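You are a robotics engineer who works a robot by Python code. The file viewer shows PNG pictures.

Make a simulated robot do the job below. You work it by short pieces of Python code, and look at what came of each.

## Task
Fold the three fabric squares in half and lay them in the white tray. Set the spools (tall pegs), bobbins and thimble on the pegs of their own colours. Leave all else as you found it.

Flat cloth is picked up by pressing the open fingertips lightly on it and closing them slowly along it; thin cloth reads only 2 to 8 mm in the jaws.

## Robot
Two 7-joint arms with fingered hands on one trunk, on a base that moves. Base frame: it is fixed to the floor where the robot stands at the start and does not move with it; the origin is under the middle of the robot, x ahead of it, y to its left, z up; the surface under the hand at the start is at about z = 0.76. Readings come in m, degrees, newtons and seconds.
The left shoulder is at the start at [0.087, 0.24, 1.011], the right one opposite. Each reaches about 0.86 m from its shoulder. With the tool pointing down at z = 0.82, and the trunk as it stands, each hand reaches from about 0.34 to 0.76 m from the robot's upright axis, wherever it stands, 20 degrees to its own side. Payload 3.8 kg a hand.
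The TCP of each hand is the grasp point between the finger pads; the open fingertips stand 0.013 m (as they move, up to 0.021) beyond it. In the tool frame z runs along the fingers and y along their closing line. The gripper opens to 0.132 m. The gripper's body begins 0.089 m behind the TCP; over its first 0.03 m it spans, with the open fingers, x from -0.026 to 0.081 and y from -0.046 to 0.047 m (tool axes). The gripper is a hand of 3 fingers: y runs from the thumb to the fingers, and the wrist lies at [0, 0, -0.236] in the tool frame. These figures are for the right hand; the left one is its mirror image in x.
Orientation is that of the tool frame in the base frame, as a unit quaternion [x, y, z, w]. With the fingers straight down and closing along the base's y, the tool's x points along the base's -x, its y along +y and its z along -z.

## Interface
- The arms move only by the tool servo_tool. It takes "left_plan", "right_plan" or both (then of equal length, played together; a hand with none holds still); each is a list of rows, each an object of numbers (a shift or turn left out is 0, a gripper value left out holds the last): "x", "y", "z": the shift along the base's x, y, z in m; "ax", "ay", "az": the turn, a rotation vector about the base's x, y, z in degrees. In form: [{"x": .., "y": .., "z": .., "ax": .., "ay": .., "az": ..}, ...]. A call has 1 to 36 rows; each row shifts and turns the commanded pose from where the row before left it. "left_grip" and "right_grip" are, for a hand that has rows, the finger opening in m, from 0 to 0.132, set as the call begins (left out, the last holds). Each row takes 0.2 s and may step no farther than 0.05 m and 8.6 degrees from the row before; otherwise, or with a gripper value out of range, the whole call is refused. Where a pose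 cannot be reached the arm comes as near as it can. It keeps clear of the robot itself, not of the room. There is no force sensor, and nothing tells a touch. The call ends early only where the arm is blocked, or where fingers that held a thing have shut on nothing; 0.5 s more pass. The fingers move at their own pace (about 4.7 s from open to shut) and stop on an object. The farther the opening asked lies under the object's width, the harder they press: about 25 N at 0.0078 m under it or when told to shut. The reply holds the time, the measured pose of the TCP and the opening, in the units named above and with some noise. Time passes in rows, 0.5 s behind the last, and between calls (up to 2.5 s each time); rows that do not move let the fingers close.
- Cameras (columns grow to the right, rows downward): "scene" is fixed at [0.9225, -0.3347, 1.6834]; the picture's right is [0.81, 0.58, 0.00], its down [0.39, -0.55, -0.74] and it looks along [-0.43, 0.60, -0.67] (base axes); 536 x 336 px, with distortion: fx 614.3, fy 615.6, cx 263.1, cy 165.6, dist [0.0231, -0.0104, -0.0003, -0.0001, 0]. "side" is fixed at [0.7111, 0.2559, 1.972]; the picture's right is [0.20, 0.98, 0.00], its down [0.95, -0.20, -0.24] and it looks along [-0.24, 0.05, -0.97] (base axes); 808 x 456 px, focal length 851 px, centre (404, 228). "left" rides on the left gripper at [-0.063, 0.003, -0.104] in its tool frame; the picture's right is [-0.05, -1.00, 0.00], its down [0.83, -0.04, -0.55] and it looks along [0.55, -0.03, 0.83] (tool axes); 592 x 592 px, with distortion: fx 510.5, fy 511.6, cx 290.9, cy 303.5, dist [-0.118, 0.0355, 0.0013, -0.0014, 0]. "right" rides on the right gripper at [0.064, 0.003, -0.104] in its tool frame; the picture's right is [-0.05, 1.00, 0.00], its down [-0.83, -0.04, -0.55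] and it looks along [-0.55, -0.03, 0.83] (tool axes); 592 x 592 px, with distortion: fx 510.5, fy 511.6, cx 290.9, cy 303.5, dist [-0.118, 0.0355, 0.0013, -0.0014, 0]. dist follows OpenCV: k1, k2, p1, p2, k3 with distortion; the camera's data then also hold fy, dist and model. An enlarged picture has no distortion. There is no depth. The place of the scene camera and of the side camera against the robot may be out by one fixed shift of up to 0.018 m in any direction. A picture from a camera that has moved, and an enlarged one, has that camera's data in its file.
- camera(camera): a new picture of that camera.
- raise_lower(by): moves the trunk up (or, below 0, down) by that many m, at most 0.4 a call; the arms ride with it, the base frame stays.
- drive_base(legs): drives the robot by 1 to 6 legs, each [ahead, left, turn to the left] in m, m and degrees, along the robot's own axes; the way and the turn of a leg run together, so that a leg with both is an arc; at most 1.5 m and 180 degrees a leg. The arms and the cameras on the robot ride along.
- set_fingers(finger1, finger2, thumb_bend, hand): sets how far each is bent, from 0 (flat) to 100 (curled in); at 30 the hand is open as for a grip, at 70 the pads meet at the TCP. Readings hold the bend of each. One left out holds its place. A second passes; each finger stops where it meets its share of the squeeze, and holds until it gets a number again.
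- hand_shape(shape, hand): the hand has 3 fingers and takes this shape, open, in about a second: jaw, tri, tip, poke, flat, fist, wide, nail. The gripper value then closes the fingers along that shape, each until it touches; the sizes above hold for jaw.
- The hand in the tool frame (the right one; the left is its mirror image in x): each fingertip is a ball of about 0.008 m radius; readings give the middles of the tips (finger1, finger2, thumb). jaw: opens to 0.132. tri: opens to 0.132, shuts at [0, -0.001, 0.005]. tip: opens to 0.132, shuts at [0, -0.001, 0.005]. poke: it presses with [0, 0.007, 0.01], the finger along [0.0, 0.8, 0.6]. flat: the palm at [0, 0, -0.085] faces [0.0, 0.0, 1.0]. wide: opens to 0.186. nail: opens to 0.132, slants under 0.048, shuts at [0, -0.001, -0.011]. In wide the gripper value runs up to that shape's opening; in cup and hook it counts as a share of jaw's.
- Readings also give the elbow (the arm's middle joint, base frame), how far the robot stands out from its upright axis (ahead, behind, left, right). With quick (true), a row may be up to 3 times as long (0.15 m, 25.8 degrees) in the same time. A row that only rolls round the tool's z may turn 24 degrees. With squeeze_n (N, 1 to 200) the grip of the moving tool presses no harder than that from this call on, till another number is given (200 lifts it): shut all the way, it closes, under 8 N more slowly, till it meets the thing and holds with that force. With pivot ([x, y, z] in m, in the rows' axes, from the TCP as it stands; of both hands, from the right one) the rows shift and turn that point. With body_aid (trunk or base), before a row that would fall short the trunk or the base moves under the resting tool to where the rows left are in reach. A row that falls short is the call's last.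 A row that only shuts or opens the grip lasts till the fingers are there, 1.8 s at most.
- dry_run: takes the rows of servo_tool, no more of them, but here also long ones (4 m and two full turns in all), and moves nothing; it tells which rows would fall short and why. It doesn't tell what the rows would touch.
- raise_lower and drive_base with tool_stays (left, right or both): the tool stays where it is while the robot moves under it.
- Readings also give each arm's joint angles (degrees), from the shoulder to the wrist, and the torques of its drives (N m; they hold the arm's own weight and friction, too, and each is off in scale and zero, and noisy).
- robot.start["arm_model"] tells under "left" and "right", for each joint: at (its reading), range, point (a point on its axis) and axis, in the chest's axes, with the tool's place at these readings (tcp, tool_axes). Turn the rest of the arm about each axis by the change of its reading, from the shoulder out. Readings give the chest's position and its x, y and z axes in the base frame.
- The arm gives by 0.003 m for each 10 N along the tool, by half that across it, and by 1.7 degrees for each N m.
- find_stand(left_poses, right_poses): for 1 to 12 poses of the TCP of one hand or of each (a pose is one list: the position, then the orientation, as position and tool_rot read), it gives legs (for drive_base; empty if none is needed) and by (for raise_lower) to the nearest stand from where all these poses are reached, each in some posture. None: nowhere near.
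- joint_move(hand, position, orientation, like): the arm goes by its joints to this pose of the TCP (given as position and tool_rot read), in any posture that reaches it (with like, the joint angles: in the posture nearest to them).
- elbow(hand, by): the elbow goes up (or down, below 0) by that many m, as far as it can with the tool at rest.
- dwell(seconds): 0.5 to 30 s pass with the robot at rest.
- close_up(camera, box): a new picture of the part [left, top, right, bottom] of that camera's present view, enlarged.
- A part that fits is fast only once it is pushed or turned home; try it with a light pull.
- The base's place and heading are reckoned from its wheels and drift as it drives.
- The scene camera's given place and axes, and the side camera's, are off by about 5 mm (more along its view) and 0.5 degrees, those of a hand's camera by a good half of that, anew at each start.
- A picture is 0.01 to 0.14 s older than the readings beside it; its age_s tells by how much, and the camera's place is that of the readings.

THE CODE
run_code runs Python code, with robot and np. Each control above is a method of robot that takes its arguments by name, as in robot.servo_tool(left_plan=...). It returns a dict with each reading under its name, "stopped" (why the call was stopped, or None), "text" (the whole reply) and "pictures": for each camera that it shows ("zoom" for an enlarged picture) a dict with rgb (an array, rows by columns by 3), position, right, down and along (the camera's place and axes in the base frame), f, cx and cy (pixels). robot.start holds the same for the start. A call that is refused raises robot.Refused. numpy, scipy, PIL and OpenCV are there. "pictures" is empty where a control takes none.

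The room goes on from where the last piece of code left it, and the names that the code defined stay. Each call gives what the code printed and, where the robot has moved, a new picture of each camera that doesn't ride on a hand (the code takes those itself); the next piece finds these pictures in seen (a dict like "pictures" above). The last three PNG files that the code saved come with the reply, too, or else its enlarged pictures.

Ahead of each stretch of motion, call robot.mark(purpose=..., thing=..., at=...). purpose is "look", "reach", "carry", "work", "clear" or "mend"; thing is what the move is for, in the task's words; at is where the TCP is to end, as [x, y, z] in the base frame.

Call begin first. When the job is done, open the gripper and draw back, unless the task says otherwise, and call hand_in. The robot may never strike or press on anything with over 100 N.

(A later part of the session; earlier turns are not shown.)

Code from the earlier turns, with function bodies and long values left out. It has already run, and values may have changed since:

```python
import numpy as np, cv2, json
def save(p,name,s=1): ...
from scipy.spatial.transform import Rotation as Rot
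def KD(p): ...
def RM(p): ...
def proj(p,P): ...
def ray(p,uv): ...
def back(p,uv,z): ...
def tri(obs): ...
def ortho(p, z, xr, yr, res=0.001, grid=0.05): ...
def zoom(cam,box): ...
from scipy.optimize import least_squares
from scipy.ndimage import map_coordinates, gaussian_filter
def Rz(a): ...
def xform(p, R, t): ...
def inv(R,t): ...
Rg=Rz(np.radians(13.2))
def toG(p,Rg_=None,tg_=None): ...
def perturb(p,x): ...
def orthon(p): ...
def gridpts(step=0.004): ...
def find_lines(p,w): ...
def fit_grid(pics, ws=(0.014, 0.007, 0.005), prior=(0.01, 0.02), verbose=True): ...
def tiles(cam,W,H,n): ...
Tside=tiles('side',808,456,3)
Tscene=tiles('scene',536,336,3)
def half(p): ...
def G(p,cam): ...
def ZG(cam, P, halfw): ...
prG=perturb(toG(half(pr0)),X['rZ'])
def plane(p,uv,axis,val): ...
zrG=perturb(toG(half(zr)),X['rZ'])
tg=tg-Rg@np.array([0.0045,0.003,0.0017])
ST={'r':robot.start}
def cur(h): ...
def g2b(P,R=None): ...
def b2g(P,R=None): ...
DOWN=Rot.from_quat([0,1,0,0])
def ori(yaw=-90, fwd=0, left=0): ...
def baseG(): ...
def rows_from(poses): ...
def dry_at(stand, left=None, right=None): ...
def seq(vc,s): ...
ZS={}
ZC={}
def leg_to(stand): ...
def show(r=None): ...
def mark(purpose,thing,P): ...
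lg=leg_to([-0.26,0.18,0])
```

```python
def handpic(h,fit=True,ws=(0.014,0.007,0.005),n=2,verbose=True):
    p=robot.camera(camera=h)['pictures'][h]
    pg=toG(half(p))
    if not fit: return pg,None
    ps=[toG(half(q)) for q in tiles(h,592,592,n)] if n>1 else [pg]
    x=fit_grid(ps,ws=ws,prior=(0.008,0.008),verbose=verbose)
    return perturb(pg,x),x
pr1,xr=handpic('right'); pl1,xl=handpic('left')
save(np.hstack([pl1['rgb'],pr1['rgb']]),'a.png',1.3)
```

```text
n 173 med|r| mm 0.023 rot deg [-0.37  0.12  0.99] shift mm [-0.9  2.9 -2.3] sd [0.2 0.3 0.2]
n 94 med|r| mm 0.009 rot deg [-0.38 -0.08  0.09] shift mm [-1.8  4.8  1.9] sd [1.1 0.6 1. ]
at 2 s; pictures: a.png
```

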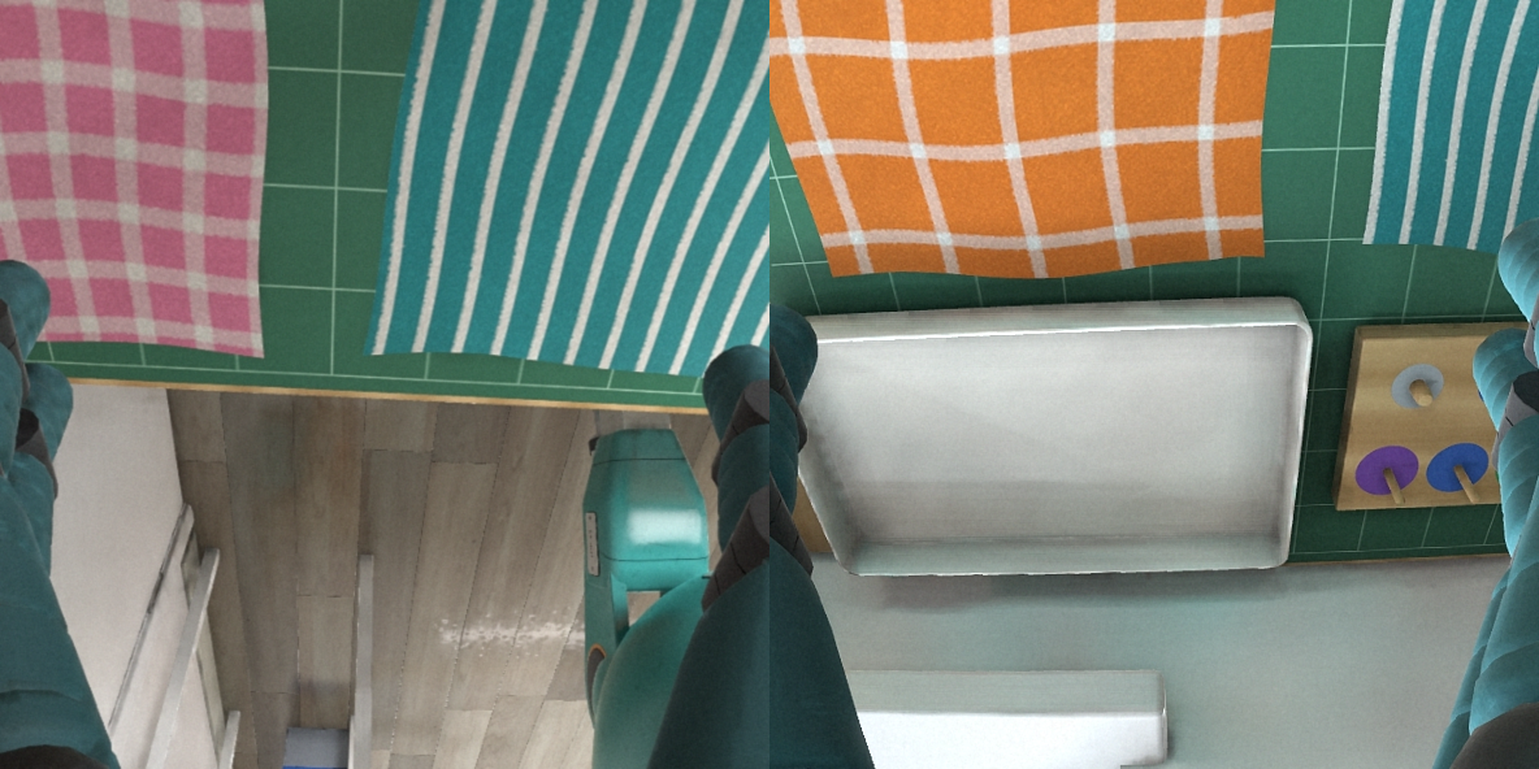

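```python
print('sill',tri([(pr1,[300,517]),(zrG,[355,424])]),tri([(pr1,[304,548]),(zrG,[372,518])]),plane(pr1,[[304,588]],0,0.522))
print('rim',back(pr1,[[(1300-770)/1.3,322/1.3],[(830-770)/1.3,341/1.3],[(1275-770)/1.3,568/1.3],[(870-770)/1.3,575/1.3],[(1298-770)/1.3,450/1.3]],0.035))
def rereg(dyaw,P,d):
    # true G = rotation by dyaw about P, then shift d, of the present G estimate
    global Rg,tg
    R=Rz(np.radians(dyaw)); P=np.array(P,float); t=P-R@P+np.array(d)
    Rn=Rg@R.T; tg=tg-Rn@t; Rg=Rn
rereg(0.2,[0.15,0.39,0],[-0.0014,0.0038,0])
def bez(C,s):
    C=[np.array(c,float) for c in C]
    while len(C)>1: C=[a+(b-a)*s for a,b in zip(C[:-1],C[1:])]
    return C[0]
def ease(n,a=0.3,b=0.35):
    t=(np.arange(n*20)+0.5)/(n*20); v=np.minimum(1,np.minimum(t/max(a,1e-6),(1-t)/max(b,1e-6))); v=np.sin(v*np.pi/2)
    s=np.r_[0,np.cumsum(v)]; return (s/s[-1])[::20]
def curve(C,R0,R1,n,rs=(0,1),a=0.3,b=0.35):
    # Bezier by arc length, eased; the turn runs over the share rs of the way
    ts=np.linspace(0,1,300); P=np.array([bez(C,t) for t in ts]); L=np.r_[0,np.cumsum(np.linalg.norm(np.diff(P,axis=0),axis=1))]+np.arange(300)*1e-12
    rv=(R1*R0.inv()).as_rotvec(); out=[]
    for s in ease(n,a,b):
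        p=np.array([np.interp(s*L[-1],L,P[:,i]) for i in range(3)]); k=np.clip((s-rs[0])/(rs[1]-rs[0]),0,1)
        out.append((p,Rot.from_rotvec(rv*k)*R0))
    return out
def curG(h): return b2g(*cur(h))
def play(left=None,right=None,lg=None,rg=None,dry=False,quiet=False,**kw):
    for h,L,g in (('left',left,lg),('right',right,rg)):
        if L is None: continue
        rows=rows_from([g2b(p,R) for p,R in L]); kw[h+'_plan']=rows
        if g is not None and not dry: kw[h+'_grip']=g
        if dry: print(h,len(rows),'max step',max(np.linalg.norm([r['x'],r['y'],r['z']]) for r in rows).round(4),max(np.linalg.norm([r['ax'],r['ay'],r['az']]) for r in rows).round(2))
    if dry:
        kw.pop('squeeze_n',None); print(robot.dry_run(**kw)['text']); return
    ST['r']=robot.servo_tool(**kw)
    for h,L in (('left',left),('right',right)):
        if L is not None: CMD[h]=L[-1]
    if not quiet: show()
    return ST['r']
CMD={}
pL,RL=curG('left'); pR,RR=curG('right')
tL=np.array([0.137,0.137+0.097,0.075]); tR=np.array([0.137,0.137-0.097,0.075])
A=curve([pL,[0.137,0.30,0.18],tL+[0,0,0.06],tL],RL,ori(),17,rs=(0.0,0.95))
B=curve([pR,[0.15,0.06,0.22],tR+[0,0,0.07],tR],RR,ori(),17,rs=(0.0,0.95))
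print([round(a[0][1]-b[0][1],3) for a,b in zip(A,B)])
play(A,B,dry=True)
```

```text
sill (array([0.456 , 0.1994, 0.1264]), [0.0015087978784408596, 0.0015087978784408451]) (array([0.4687, 0.1998, 0.1456]), [0.0008598232221190872, 0.0008598232221191128]) [[0.522  0.1991 0.1491]]
rim [[ 0.2827  0.2795  0.035 ]
 [ 0.2833  0.021   0.035 ]
 [ 0.4757  0.279   0.035 ]
 [ 0.4748 -0.0112  0.035 ]
 [ 0.3702  0.2857  0.035 ]]
[np.float64(0.377), np.float64(0.376), np.float64(0.371), np.float64(0.364), np.float64(0.355), np.float64(0.344), np.float64(0.332), np.float64(0.32), np.float64(0.306), np.float64(0.291), np.float64(0.274), np.float64(0.255), np.float64(0.234), np.float64(0.215), np.float64(0.201), np.float64(0.195), np.float64(0.194), np.float64(0.194)]
left 17 max step 0.0303 7.32
right 17 max step 0.0207 7.27
every row is in reach
left fingertips at the last pose, as now bent (base frame): [[0.553, 0.107, 0.829], [0.548, 0.13, 0.829], [0.405, 0.085, 0.829]]
right fingertips at the last pose, as now bent (base frame): [[0.592, -0.059, 0.829], [0.597, -0.083, 0.829], [0.449, -0.104, 0.83]]
at 2 s; pictures: scene, side
```

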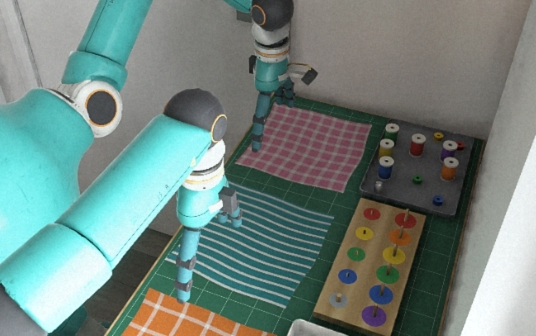

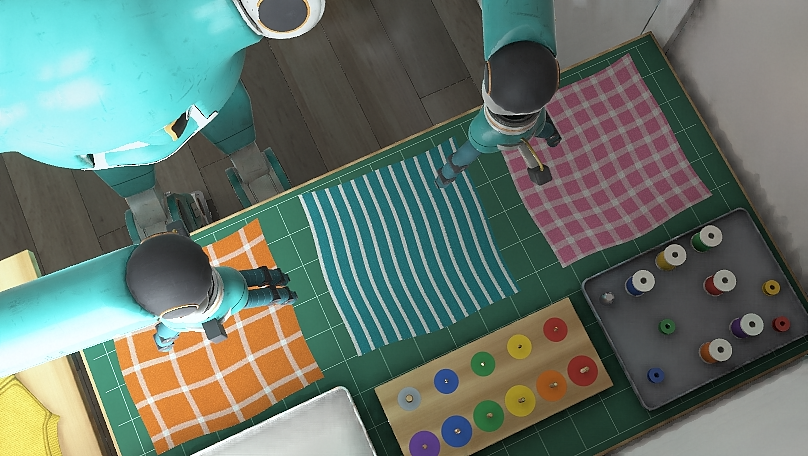

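```python
mark('reach','orange fabric square',[0.137,0.137,0.02])
play(A,B,lg=0.04,rg=0.04)
for h in ('left','right'): print(ST['r'][h+'_fingertips'],ST['r'][h+'_joint torques'])
pr2,xr=handpic('right'); pl2,xl=handpic('left')
save(np.hstack([pl2['rgb'],pr2['rgb']]),'a.png',1.3)
```

```text
t 7.2 stopped None base [-0.26   0.179  0.1  ]
left G [0.1365 0.2344 0.0751] z [-0.002 -0.001 -1.   ] y [ 1.     0.001 -0.002] open 0.0401 bend [58.0, 58.0, 58.0] elbowG [0.136 0.533 0.311] q [120.0, 54.0, -73.0, 122.6, 98.0, -89.4, 95.5]
right G [0.137  0.0399 0.0754] z [ 0.001 -0.002 -1.   ] y [1.    0.004 0.001] open 0.0402 bend [58.0, 58.0, 58.0] elbowG [ 0.075 -0.242  0.39 ] q [138.3, 71.6, -98.6, 130.4, 103.8, -73.4, 83.4]
[[-0.0114, 0.0268, 0.0051], [0.0122, 0.0282, 0.0056], [-0.0002, -0.0285, 0.0039]] [13.0, 3.28, 5.85, -1.04, -0.09, 0.13, 0.05]
[[0.0123, 0.028, 0.0046], [-0.012, 0.0286, 0.0044], [-0.0001, -0.0284, 0.0042]] [11.75, 1.37, 4.39, -2.1, -0.01, -0.08, -0.13]
n 19 med|r| mm 0.018 rot deg [-0.03  0.45  0.97] shift mm [-8.2 -4.2 -1.7] sd [2.5 1.5 1.1]
n 67 med|r| mm 0.009 rot deg [-0.53  0.15 -0.05] shift mm [-3.7 -7.2  4.2] sd [0.3 0.3 0.2]
at 7 s; pictures: scene, side, a.png
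```

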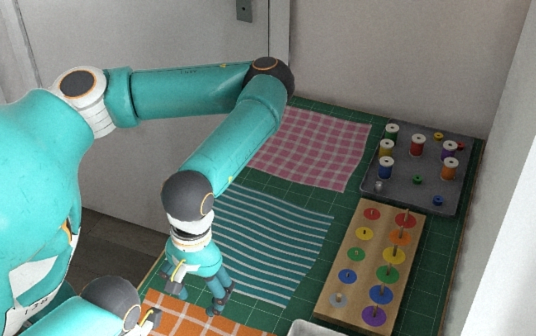

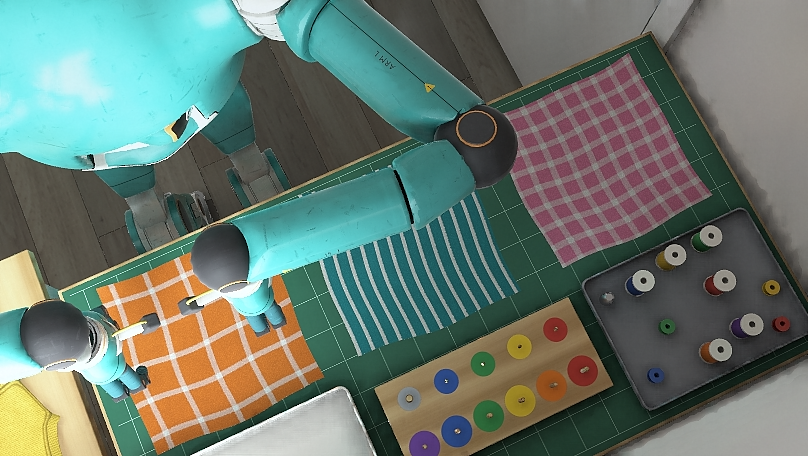

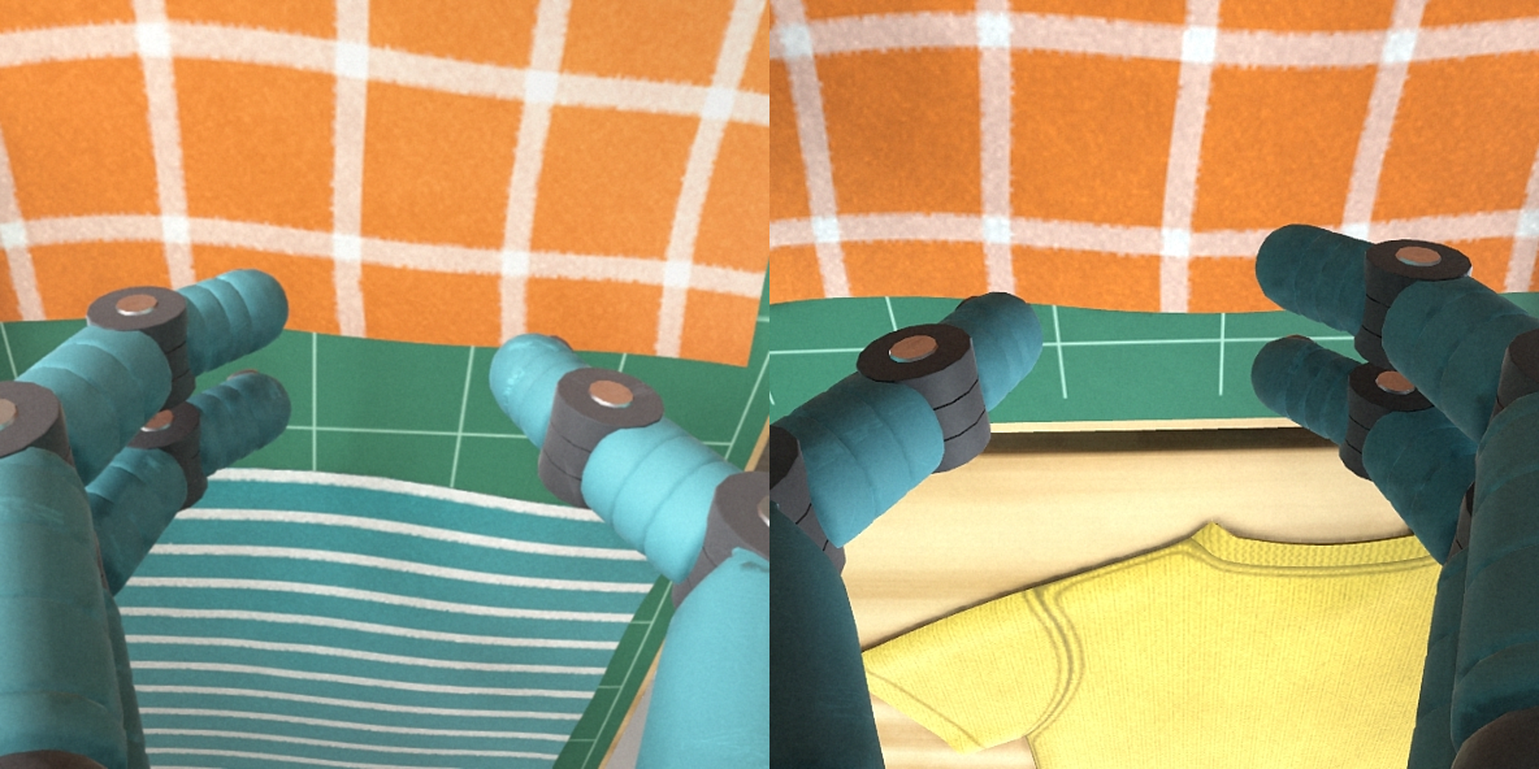

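```python
def toolcam(p,h,r=None):
    # hand picture expressed in the told tool frame
    r=r or ST['r']; P=np.array(r[h+'_position']); R=Rot.from_quat(r[h+'_tool_rot']).as_matrix()
    return xform(half(p),R.T,-R.T@P)
def sphere_outline(p,C,rad,n=72):
    C=np.array(C,float); d=C-p['position']; D=np.linalg.norm(d); d/=D
    a=np.cross(p['down'],d); a/=np.linalg.norm(a); b=np.cross(d,a); t=np.linspace(0,2*np.pi,n,endpoint=False)
    rr=rad*np.sqrt(1-(rad/D)**2); c=C-d*rad*rad/D
    return proj(p,c+rr*(np.outer(np.cos(t),a)+np.outer(np.sin(t),b)))
def dots(im,uv,col=(255,0,255),r=1):
    for u,v in uv:
        if abs(u)<5000 and abs(v)<5000: cv2.circle(im,(int(round(u*16)),int(round(v*16))),r*16,col,-1,cv2.LINE_AA,4)
    return im
zl=zoom('left',[150,150,470,470]); zr2=zoom('right',[140,120,460,440])
ims=[]
for z,h in ((zl,'left'),(zr2,'right')):
    p=toolcam(z,h); print(h,p['position'],p['along']); im=z['rgb'].copy()
    for C in ST['r'][h+'_fingertips']: dots(im,sphere_outline(p,C,0.008,36))
    ims.append(im)
save(np.hstack(ims),'a.png',1.35)
ims=[];ZF={}
for h,cam in (('left','scene'),('left','side'),('right','side')):
    P,R=curG(h); z=ZG(cam,P,0.1); ZF[h,cam]=z; im=z['rgb'].copy()
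    for C in ST['r'][h+'_fingertips']: dots(im,sphere_outline(z,P+R.apply(C),0.008,24))
    ims.append(im)
save(ims[0],'b.png',2); save(np.hstack(ims[1:]),'c.png')
```

```text
left [-0.062   0.0034 -0.1038] [ 0.5558 -0.0302  0.8308]
right [ 0.0635  0.0028 -0.1031] [-0.5549 -0.028   0.8315]
at 7 s; pictures: a.png, b.png, c.png
```

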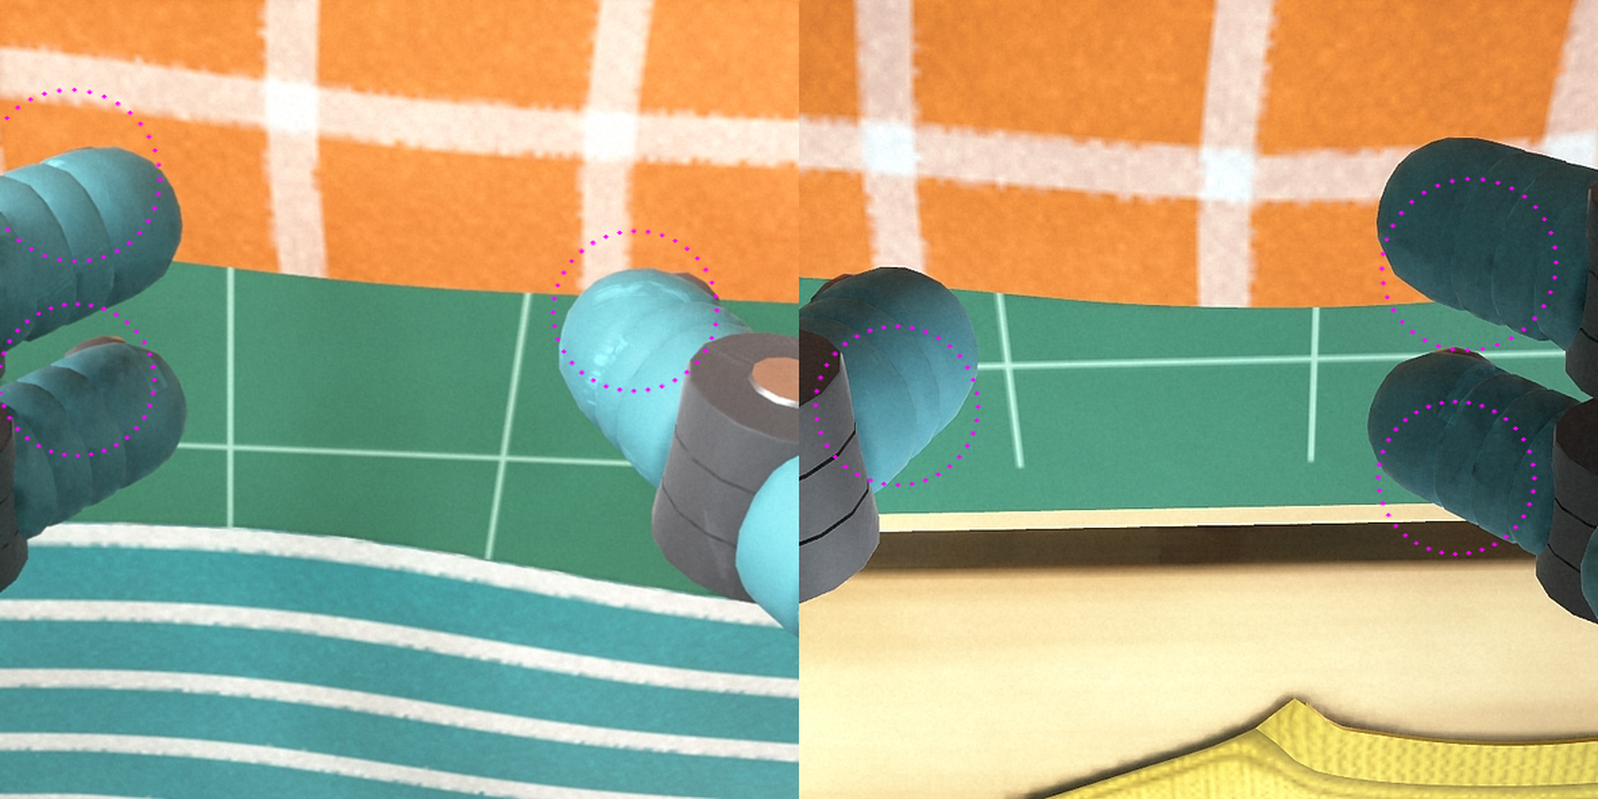

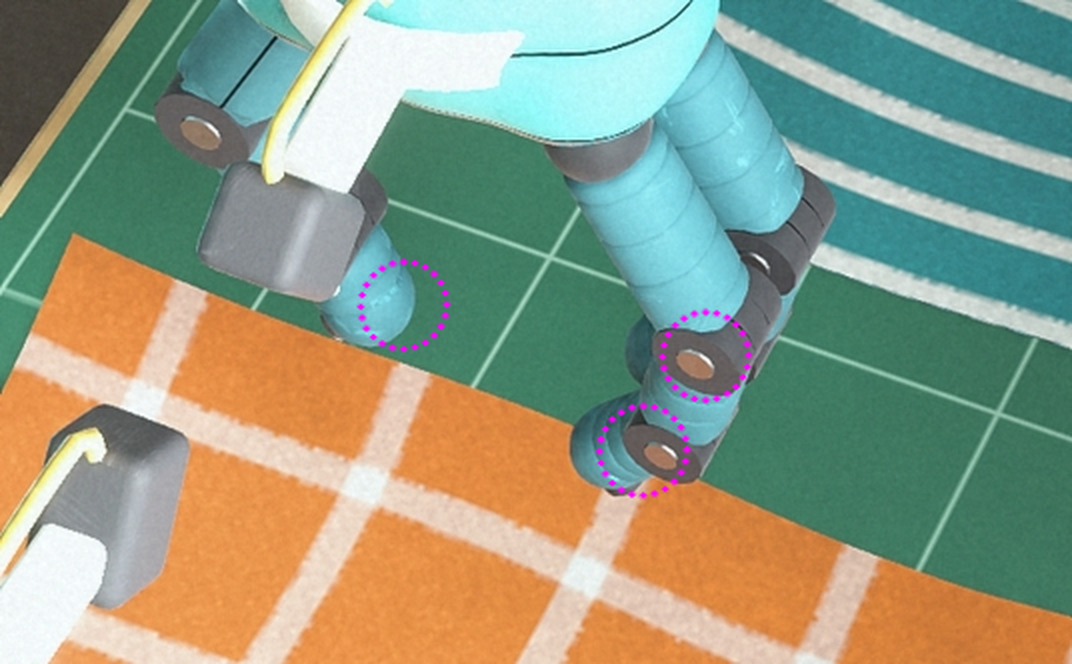

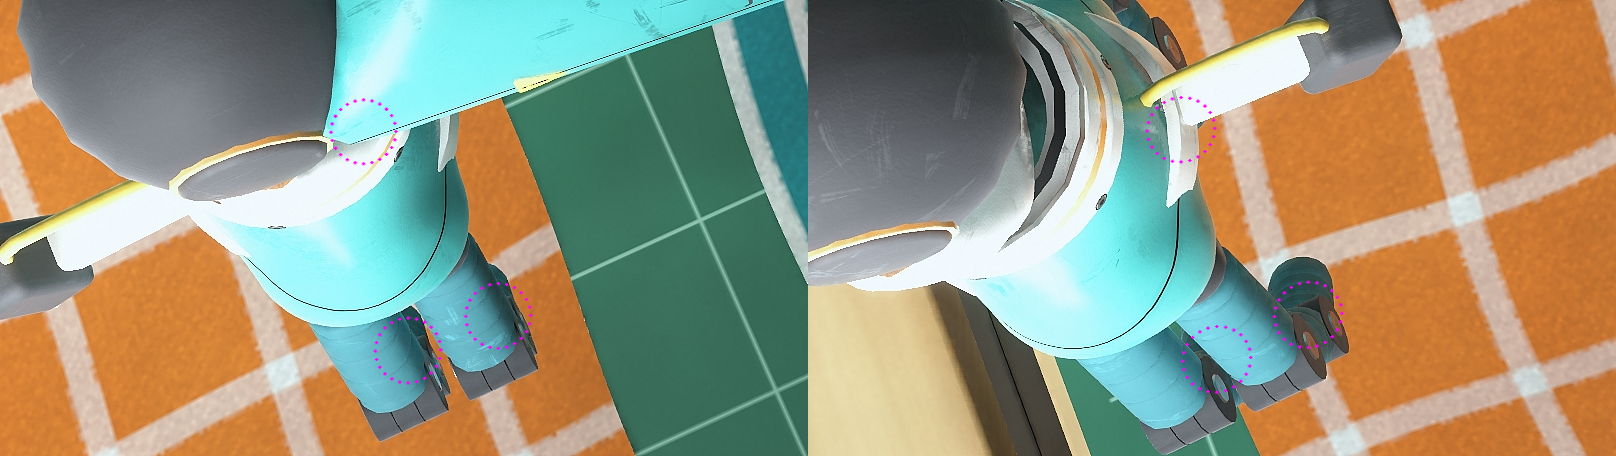

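```python
def tip_edges(p,C,angs,rad=0.008,w=0.45):
    # outline points of a fingertip; angs in degrees (0 right, 90 down in the picture)
    im=gaussian_filter(p['rgb'].astype(float),(0.7,0.7,0)); c=proj(p,C)[0]; R=np.linalg.norm(sphere_outline(p,C,rad)-c,axis=1).mean()
    ch=im/(im.sum(2,keepdims=True)+10); out=[]
    for a in np.radians(angs):
        s=np.arange(R*(1-w),R*(1+w),0.5); u=c[0]+s*np.cos(a); v=c[1]+s*np.sin(a)
        f=map_coordinates(ch[:,:,2],[v,u],order=1); g=-np.gradient(gaussian_filter(f,1.5)); k=np.argmax(g)
        out.append([u[k],v[k]])
    return np.array(out)
TIP40={'left':np.array([[-0.012,0.028,0.005],[0.012,0.028,0.005],[0,-0.0284,0.004]]),'right':np.array([[0.012,0.028,0.005],[-0.012,0.028,0.005],[0,-0.0284,0.004]])}
NOM={'left':toolcam(zl,'left'),'right':toolcam(zr2,'right')}
ANG={'left':[range(-85,45,5),range(-55,45,5),range(150,280,5)],'right':[range(140,270,5),range(135,250,5),range(-90,30,5)]}
ims=[];FIT={}
for h,g in (('left',[0.0035,0,-0.002]),('right',[0.004,0,0.002])):
    p=NOM[h]; d=np.array(g); rad=0.008
    for it in range(3):
        E=[tip_edges(p,C+d,list(a),w=0.35 if it==0 else 0.15) for C,a in zip(TIP40[h],ANG[h])]
        def res(x):
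            return np.concatenate([(np.linalg.norm(np.cross(C+x[:3]-p['position'],ray(p,e)),axis=1)-x[3])/0.0001 for C,e in zip(TIP40[h],E)])
        s=least_squares(res,np.r_[d,rad],loss='soft_l1',x_scale=0.001); d=s.x[:3]; rad=s.x[3]
    print(h,d*1000,rad*1000,np.median(abs(s.fun))*0.1)
    im=p['rgb'].copy(); cs=[]
    for C,e in zip(TIP40[h],E):
        dots(im,e,(255,255,0)); dots(im,sphere_outline(p,C+d,rad,36))
        s1=least_squares(lambda x:(np.linalg.norm(np.cross(C+x-p['position'],ray(p,e)),axis=1)-rad)/0.0001,d,loss='soft_l1',x_scale=0.001); print('  single',s1.x*1000)
    ims.append(im); FIT[h]=(d,rad,E)
save(np.hstack(ims),'a.png',1.35)
```

```text
left [ 8.4601 -2.4537  6.5044] 7.803682530661127 0.10727276068993102
  single [ 8.8749 -2.4367  7.0292]
  single [14.2416 -1.5122 14.4455]
  single [ 0.5882  0.3652 -6.1861]
right [2.6033 0.1334 5.3093] 7.672621571534297 0.10778793016731798
  single [ 3.3756 -0.2599  3.0853]
  single [0.123  0.748  8.9126]
  single [10.4613  2.9568 -8.6227]
at 7 s; pictures: a.png
```

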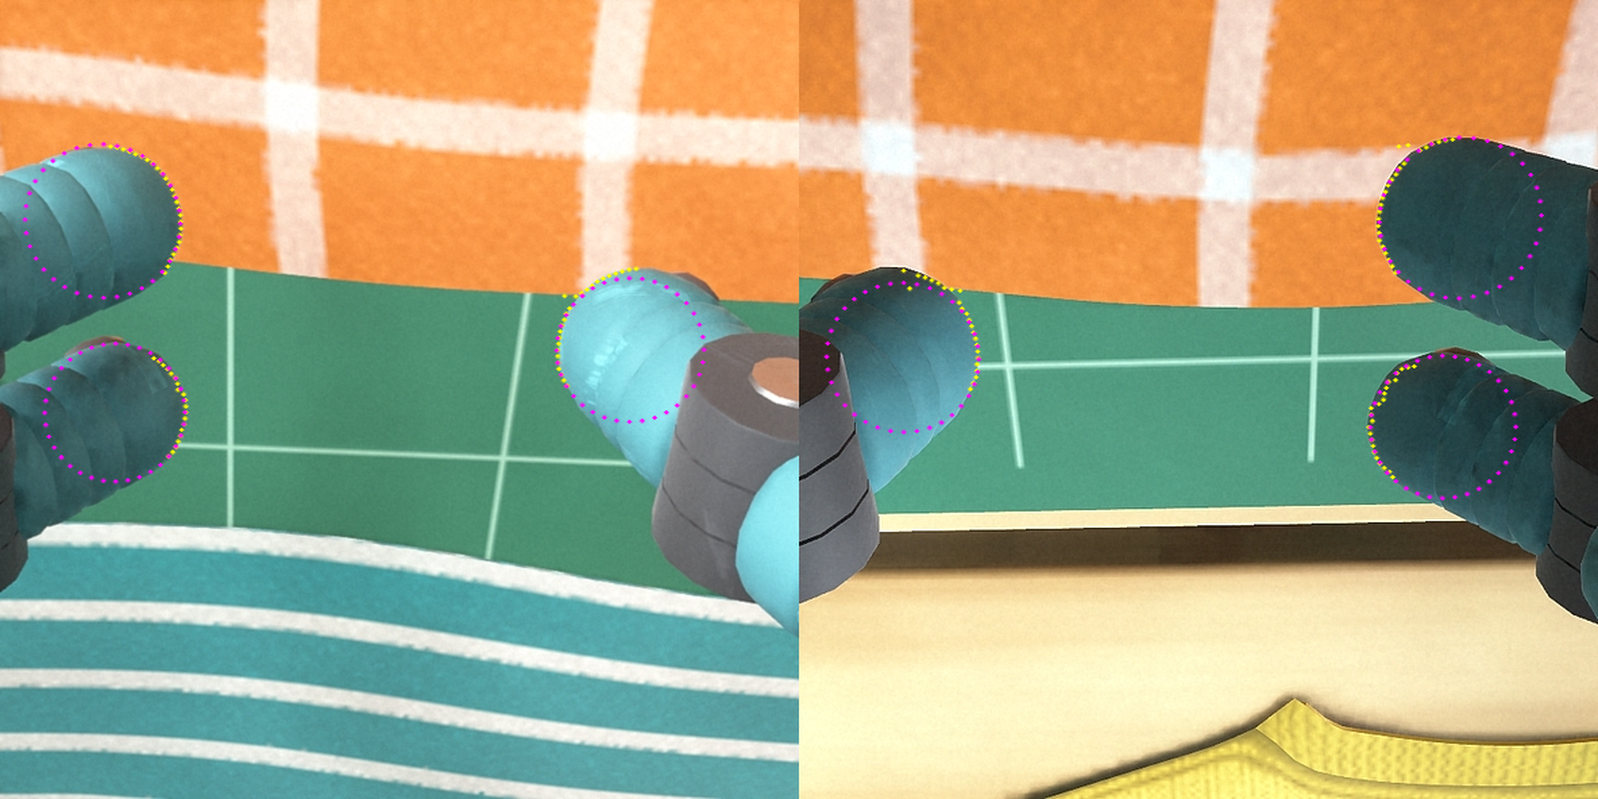

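```python
def patch(p,P,hw,res,z=None):
    n=int(hw/res); a=np.arange(-n,n+1)*res; U,V=np.meshgrid(a,a,indexing='ij')
    uv=proj(p,np.c_[P[0]+U.ravel(),P[1]+V.ravel(),np.full(U.size,P[2])]).astype(np.float32)
    H,W=p['rgb'].shape[:2]
    if uv.min()<1 or uv[:,0].max()>W-2 or uv[:,1].max()>H-2: return None
    src=p['rgb']
    return cv2.remap(src,uv[:,0].reshape(U.shape),uv[:,1].reshape(U.shape),cv2.INTER_LINEAR).astype(np.float32)
def match(pa,pb,P,hw=0.012,sw=0.006,res=0.0003):
    # where the patch of pa around P lies in pb (shift in the plane)
    A=patch(pa,P,hw,res); B=patch(pb,P,hw+sw,res)
    if A is None or B is None: return None
    f=lambda I:cv2.GaussianBlur(I[:,:,2]/(I.sum(2)+1),(0,0),1.5)
    M=cv2.matchTemplate(f(B),f(A),cv2.TM_CCOEFF_NORMED); i,j=np.unravel_index(M.argmax(),M.shape)
    if i in(0,M.shape[0]-1) or j in(0,M.shape[1]-1): return None
    di=(M[i-1,j]-M[i+1,j])/(2*(M[i-1,j]-2*M[i,j]+M[i+1,j])); dj=(M[i,j-1]-M[i,j+1])/(2*(M[i,j-1]-2*M[i,j]+M[i,j+1]))
    return np.array([i+di-(M.shape[0]-1)/2,j+dj-(M.shape[1]-1)/2])*res,M[i,j]
TsG=[G(p,'side') for p in Tside]; TcG=[G(p,'scene') for p in Tscene]
cross=[[u,v,0] for u in (0.04,0.09,0.141,0.191,0.241) for v in (0.035,0.085,0.134,0.183,0.233)]
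def best(refs,pb,P,**k):
    ms=[m for m in (match(pa,pb,P,**k) for pa in refs) if m is not None]
    return max(ms,key=lambda m:m[1]) if ms else None
for P in cross:
    m=best(TsG,prG,P); m2=best(TsG,pl2,P,hw=0.009,sw=0.003); m3=best(TsG,pr2,P,hw=0.009,sw=0.004)
    print(P,*[(None if k is None else ((k[0]*1000).round(2),round(float(k[1]),2))) for k in (m,m2,m3)])
```

```text
[0.04, 0.035, 0] None None None
[0.04, 0.085, 0] (array([0.18, 0.01]), 1.0) None None
[0.04, 0.134, 0] None None None
[0.04, 0.183, 0] None None None
[0.04, 0.233, 0] None (array([-0.14,  0.21]), 1.0) None
[0.09, 0.035, 0] (array([ 0.3 , -0.08]), 1.0) None (array([-0.08, -0.08]), 1.0)
[0.09, 0.085, 0] (array([0.18, 0.01]), 1.0) None None
[0.09, 0.134, 0] None None None
[0.09, 0.183, 0] None (array([-0.03, -0.01]), 1.0) None
[0.09, 0.233, 0] (array([0.2 , 0.14]), 1.0) (array([-0.01,  0.17]), 1.0) None
[0.141, 0.035, 0] (array([ 0.34, -0.11]), 1.0) None (array([ 0.04, -0.04]), 1.0)
[0.141, 0.085, 0] (array([ 0.22, -0.02]), 1.0) None None
[0.141, 0.134, 0] (array([0.2, 0. ]), 1.0) None None
[0.141, 0.183, 0] (array([0.18, 0.04]), 1.0) None None
[0.141, 0.233, 0] None None None
[0.191, 0.035, 0] (array([ 0.35, -0.11]), 1.0) None (array([ 0.52, -0.19]), 0.81)
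[0.191, 0.085, 0] (array([ 0.24, -0.  ]), 1.0) None None
[0.191, 0.134, 0] (array([0.25, 0.03]), 1.0) None None
[0.191, 0.183, 0] (array([0.37, 0.09]), 1.0) None None
[0.191, 0.233, 0] (array([0.36, 0.1 ]), 1.0) (array([0.22, 0.12]), 1.0) None
[0.241, 0.035, 0] (array([ 0.55, -0.14]), 0.99) None None
[0.241, 0.085, 0] (array([ 0.49, -0.02]), 0.99) None None
[0.241, 0.134, 0] (array([0.46, 0.06]), 0.99) None None
[0.241, 0.183, 0] None None None
[0.241, 0.233, 0] (array([0.51, 0.17]), 0.99) None None
at 7 s; pictures: none, as the robot has not moved
```

```python
ZL=perturb(toG(half(zl)),xl); ZR=perturb(toG(half(zr2)),xr)
def camtool(pG,h):
    # rigid map from the told tool frame (as the hand camera has it) to G
    n=NOM[h]; R=RM(pG).T@RM(n); return R,pG['position']-R@n['position']
ims=[]
for h,pz,cam,uvs,angs in (('left',ZL,'scene',{0:[612/2,445/2],2:[372/2,300/2]},{0:range(110,250,6),2:range(-50,80,6)}),('right',ZR,'side',{0:[1300-808,288]},{0:range(-170,0,6)})):
    R,t=camtool(pz,h); z=ZF[h,cam]; im=z['rgb'].copy()
    for k,uv in uvs.items():
        e1=FIT[h][2][k]; C=R@(TIP40[h][k]+FIT[h][0])+t
        C,_=tri([(pz,proj(pz,C)[0]),(z,uv)]); rad=0.008
        for it in range(3):
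            e2=tip_edges(z,C,list(angs[k]),w=0.3)
            s=least_squares(lambda x:np.concatenate([(np.linalg.norm(np.cross(x[:3]-p['position'],ray(p,e)),axis=1)-x[3])/0.0001 for p,e in ((pz,e1),(z,e2))]),np.r_[C,rad],loss='soft_l1',x_scale=0.001); C=s.x[:3]; rad=s.x[3]
        P,Rt=curG(h)
        print(h,k,'G',C*1000,'rad',rad*1000,'res',np.median(abs(s.fun))*0.1,'in cam-tool minus nominal',(R.T@(C-t)-TIP40[h][k])*1000,'true-told',(C-P-Rt.apply(TIP40[h][k]))*1000)
        dots(im,e2,(255,255,0)); dots(im,sphere_outline(z,C,rad,24))
    print(h,'rot true-told',np.degrees((Rot.from_matrix(R)*curG(h)[1].inv()).as_rotvec()))
    ims.append(im)
save(ims[0],'b.png',2); save(ims[1],'c.png',1.5)
```

```text
left 0 G [157.6773 221.7455  69.6546] rad 7.796524472482325 res 0.06325568274033944 in cam-tool minus nominal [ 7.5814 -2.8156  3.9879] true-told [-6.7935 -0.6617 -0.4164]
left 2 G [100.9918 233.1217  70.9759] rad 8.91071985941381 res 0.0448615652625748 in cam-tool minus nominal [ 6.9719 -3.1009  3.7875] true-told [-7.0651 -1.2138 -0.1686]
left rot true-told [-0.5333  0.1535 -0.0459]
right 0 G [156.5601  50.9849  63.6909] rad 7.503736721363571 res 0.07064204835658706 in cam-tool minus nominal [ 2.844  -0.1636  4.835 ] true-told [-8.4185 -0.9883 -6.7251]
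right rot true-told [-0.0316  0.4541  0.9695]
at 7 s; pictures: b.png, c.png
```

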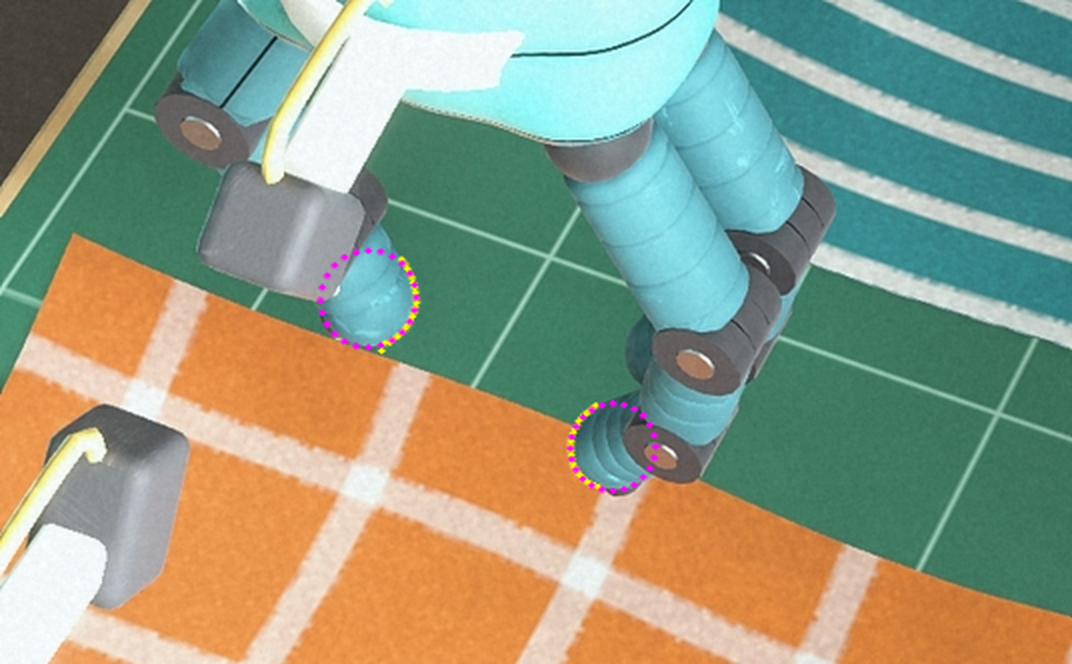

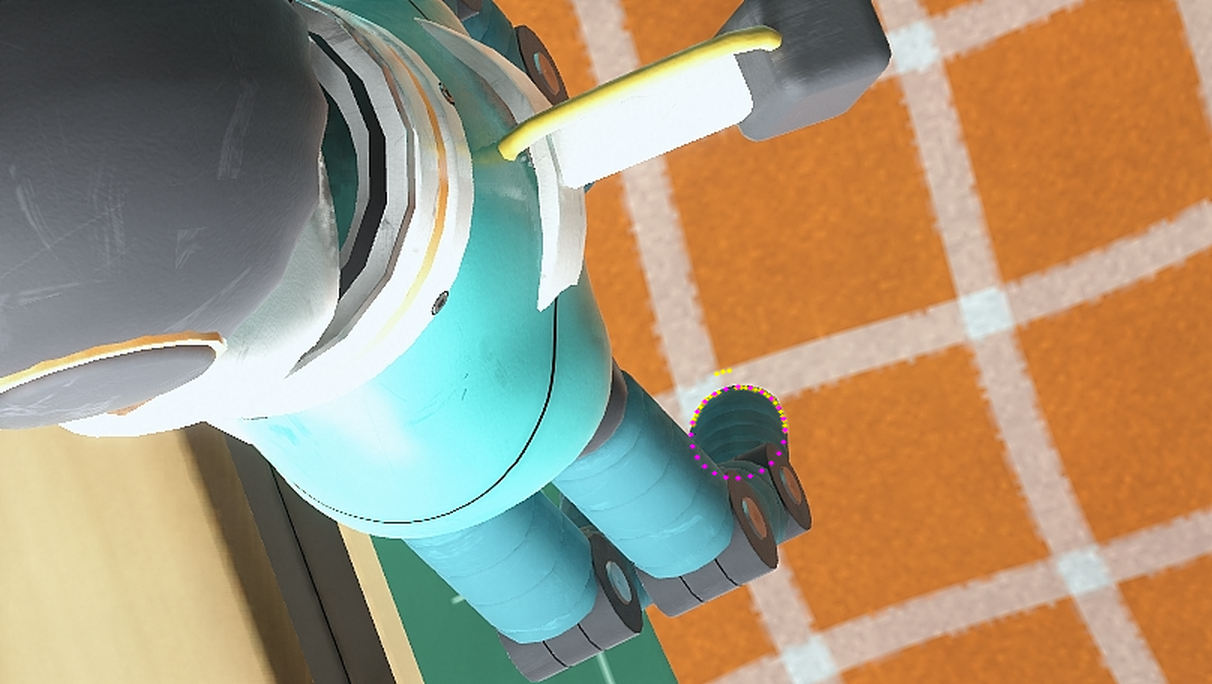

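```python
RAD=[0.0078,0.0078,0.0088]
for h in ('left','right'):
    p=NOM[h];E=FIT[h][2]
    s=least_squares(lambda x:np.concatenate([(np.linalg.norm(np.cross(C+x-p['position'],ray(p,e)),axis=1)-r)/0.0001 for C,e,r in zip(TIP40[h],E,RAD)]),FIT[h][0],loss='soft_l1',x_scale=0.001); print(h,s.x*1000,np.median(abs(s.fun))*0.1)
HE={'left':np.array([0.0073,-0.0029,0.0039]),'right':np.array([0.0029,-0.0001,0.0045])}
def truepose(pG,h):
    R,t=camtool(pG,h); return R@HE[h]+t,Rot.from_matrix(R)
CMD={'left':A[-1],'right':B[-1]}
OFF={}
for h,pz in (('left',ZL),('right',ZR)):
    P,R=truepose(pz,h); OFF[h]=P-CMD[h][0]; print(h,P,OFF[h]*1000)
def line(h,target,R,n,a=0.3,b=0.5,via=()):
    p0,R0=CMD[h]; return curve([p0]+[np.array(v)-OFF[h] for v in via]+[np.array(target)-OFF[h]],R0,R,n,a=a,b=b)
mark('reach','orange fabric square',[0.1345,0.139,0.0125])
play(line('left',[0.1345,0.236,0.0125],ori(),8,b=0.7),line('right',[0.1345,0.042,0.0125],ori(fwd=0.25),8,b=0.7))
for h in ('left','right'): print(ST['r'][h+'_fingertips'],ST['r'][h+'_joint torques'],(curG(h)[0]-CMD[h][0])*1000)
pr3,_=handpic('right',fit=False); pl3,_=handpic('left',fit=False)
save(np.hstack([pl3['rgb'],pr3['rgb']]),'a.png',1.3)
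save(ZG('scene',[0.135,0.236,0.02],0.1),'b.png',2)
```

```text
left [ 6.913  -2.8374  3.5404] 0.09497236447287985
right [ 4.3277 -0.2542  1.734 ] 0.18271149106425902
left [0.1296 0.2335 0.0747] [-7.3912 -0.4959 -0.262 ]
right [0.1289 0.0385 0.0692] [-8.0827 -1.5323 -5.7632]
t 9.3 stopped None base [-0.26   0.179  0.1  ]
left G [0.1416 0.2365 0.0145] z [ 0.002  0.001 -1.   ] y [ 1.    -0.     0.002] open 0.0403 bend [58.0, 58.0, 58.0] elbowG [0.138 0.534 0.278] q [114.0, 52.5, -78.2, 122.4, 88.9, -84.9, 95.2]
right G [0.1425 0.0434 0.0188] z [ 0.004 -0.005 -1.   ] y [1.    0.004 0.004] open 0.0402 bend [58.0, 58.0, 58.0] elbowG [ 0.095 -0.231  0.362] q [131.0, 67.7, -101.6, 129.4, 94.4, -68.6, 86.4]
[[-0.0114, 0.0268, 0.0051], [0.0122, 0.0282, 0.0056], [-0.0002, -0.0285, 0.0039]] [12.29, 2.94, 4.62, -0.27, -0.05, 0.18, 0.05] [-0.3237 -0.013   1.738 ]
[[0.0123, 0.028, 0.0046], [-0.012, 0.0286, 0.0044], [-0.0001, -0.0284, 0.0042]] [12.78, 1.25, 4.42, -1.65, -0.01, -0.12, -0.14] [-0.1189 -0.0989  0.5368]
at 9 s; pictures: scene, side, a.png, b.png
```

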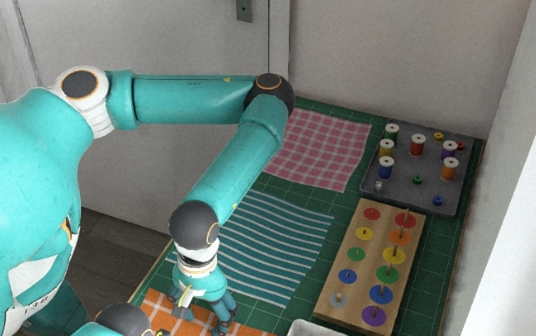

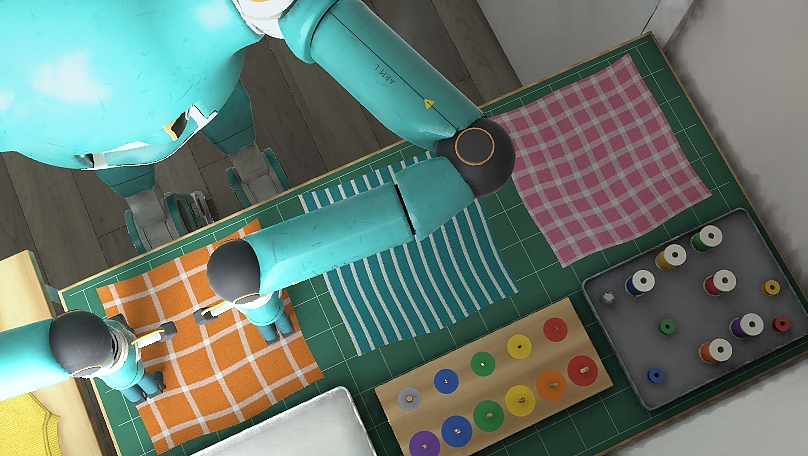

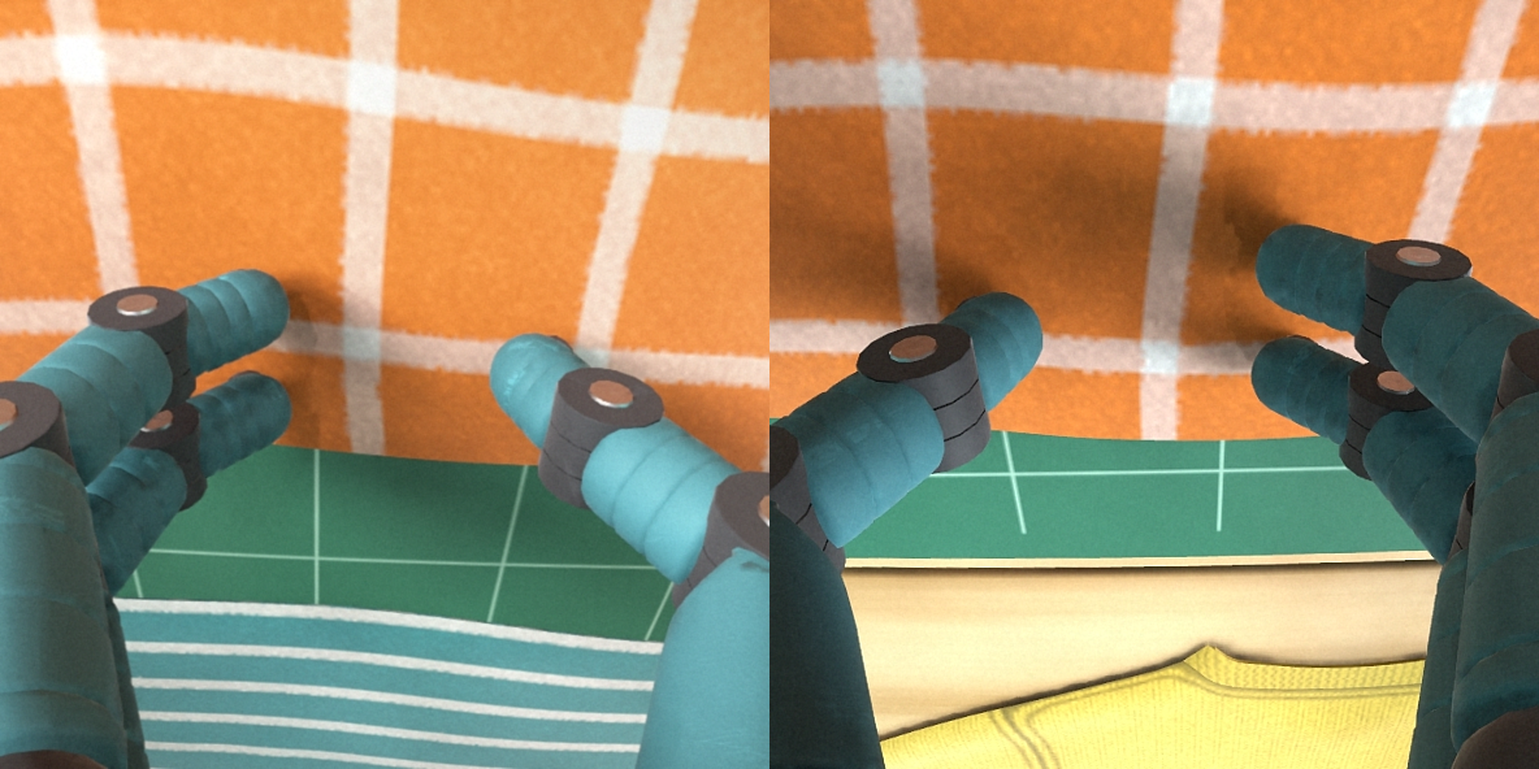

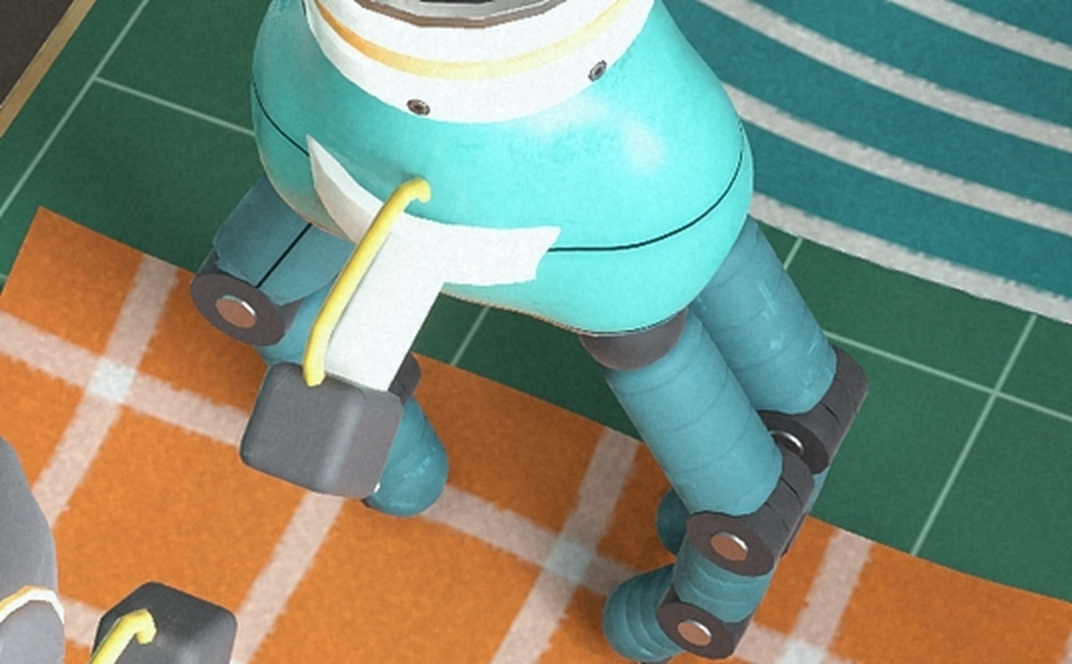

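```python
def shift(h,d,n,R=None,a=0.3,b=0.4):
    p0,R0=CMD[h]; return curve([p0,p0+np.array(d,float)],R0,R0 if R is None else R,n,a=a,b=b)
def hold(h,n): return [CMD[h]]*(n+1)
def give(): return {h:((curG(h)[0]-CMD[h][0])*1000).round(2) for h in ('left','right')}
play(None,shift('right',[0,0,-0.0015],1),quiet=True); g=give(); print(g)
if g['right'][2]>1.0:
    mark('work','orange fabric square',[0.1345,0.139,0.0125])
    play(hold('left',8),hold('right',8),lg=0.0,rg=0.0); print(give())
    for h in ('left','right'): print(ST['r'][h+'_fingertips'])
def look(name='a.png'):
    a=robot.camera(camera='left')['pictures']['left']; b=robot.camera(camera='right')['pictures']['right']
    save(np.hstack([a['rgb'],b['rgb']]),name,1.3); return a,b
_=look()
save(ZG('side',[0.135,0.139,0.02],0.26),'b.png',1.5)
```

```text
{'left': array([-0.23, -0.04,  1.94]), 'right': array([ 0.17, -0.17,  1.64])}
t 13.2 stopped stopped in row 4 (left hand): the held thing left the tool; the commanded pose is now the measured one base [-0.26   0.179  0.1  ]
left G [0.1407 0.2371 0.0159] z [ 0.  0. -1.] y [ 1. -0.  0.] open 0.0 bend [72.0, 69.0, 70.0] elbowG [0.139 0.535 0.279] q [114.0, 52.7, -78.1, 122.5, 89.2, -85.0, 95.2]
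right G [0.1421 0.0439 0.0191] z [ 0.002 -0.003 -1.   ] y [1.    0.004 0.002] open 0.0004 bend [73.0, 71.0, 74.0] elbowG [ 0.095 -0.231  0.362] q [131.0, 67.7, -101.5, 129.5, 94.4, -68.7, 86.5]
{'left': array([-1.21,  0.6 ,  3.14]), 'right': array([-0.52,  0.4 ,  2.34])}
[[-0.0121, 0.002, 0.0054], [0.0122, 0.0094, 0.0061], [-0.0003, -0.0012, 0.0032]]
[[0.012, 0.0042, 0.0009], [-0.0112, 0.0063, 0.0055], [0.0004, 0.0002, 0.0012]]
at 16 s; pictures: scene, side, a.png, b.png
```

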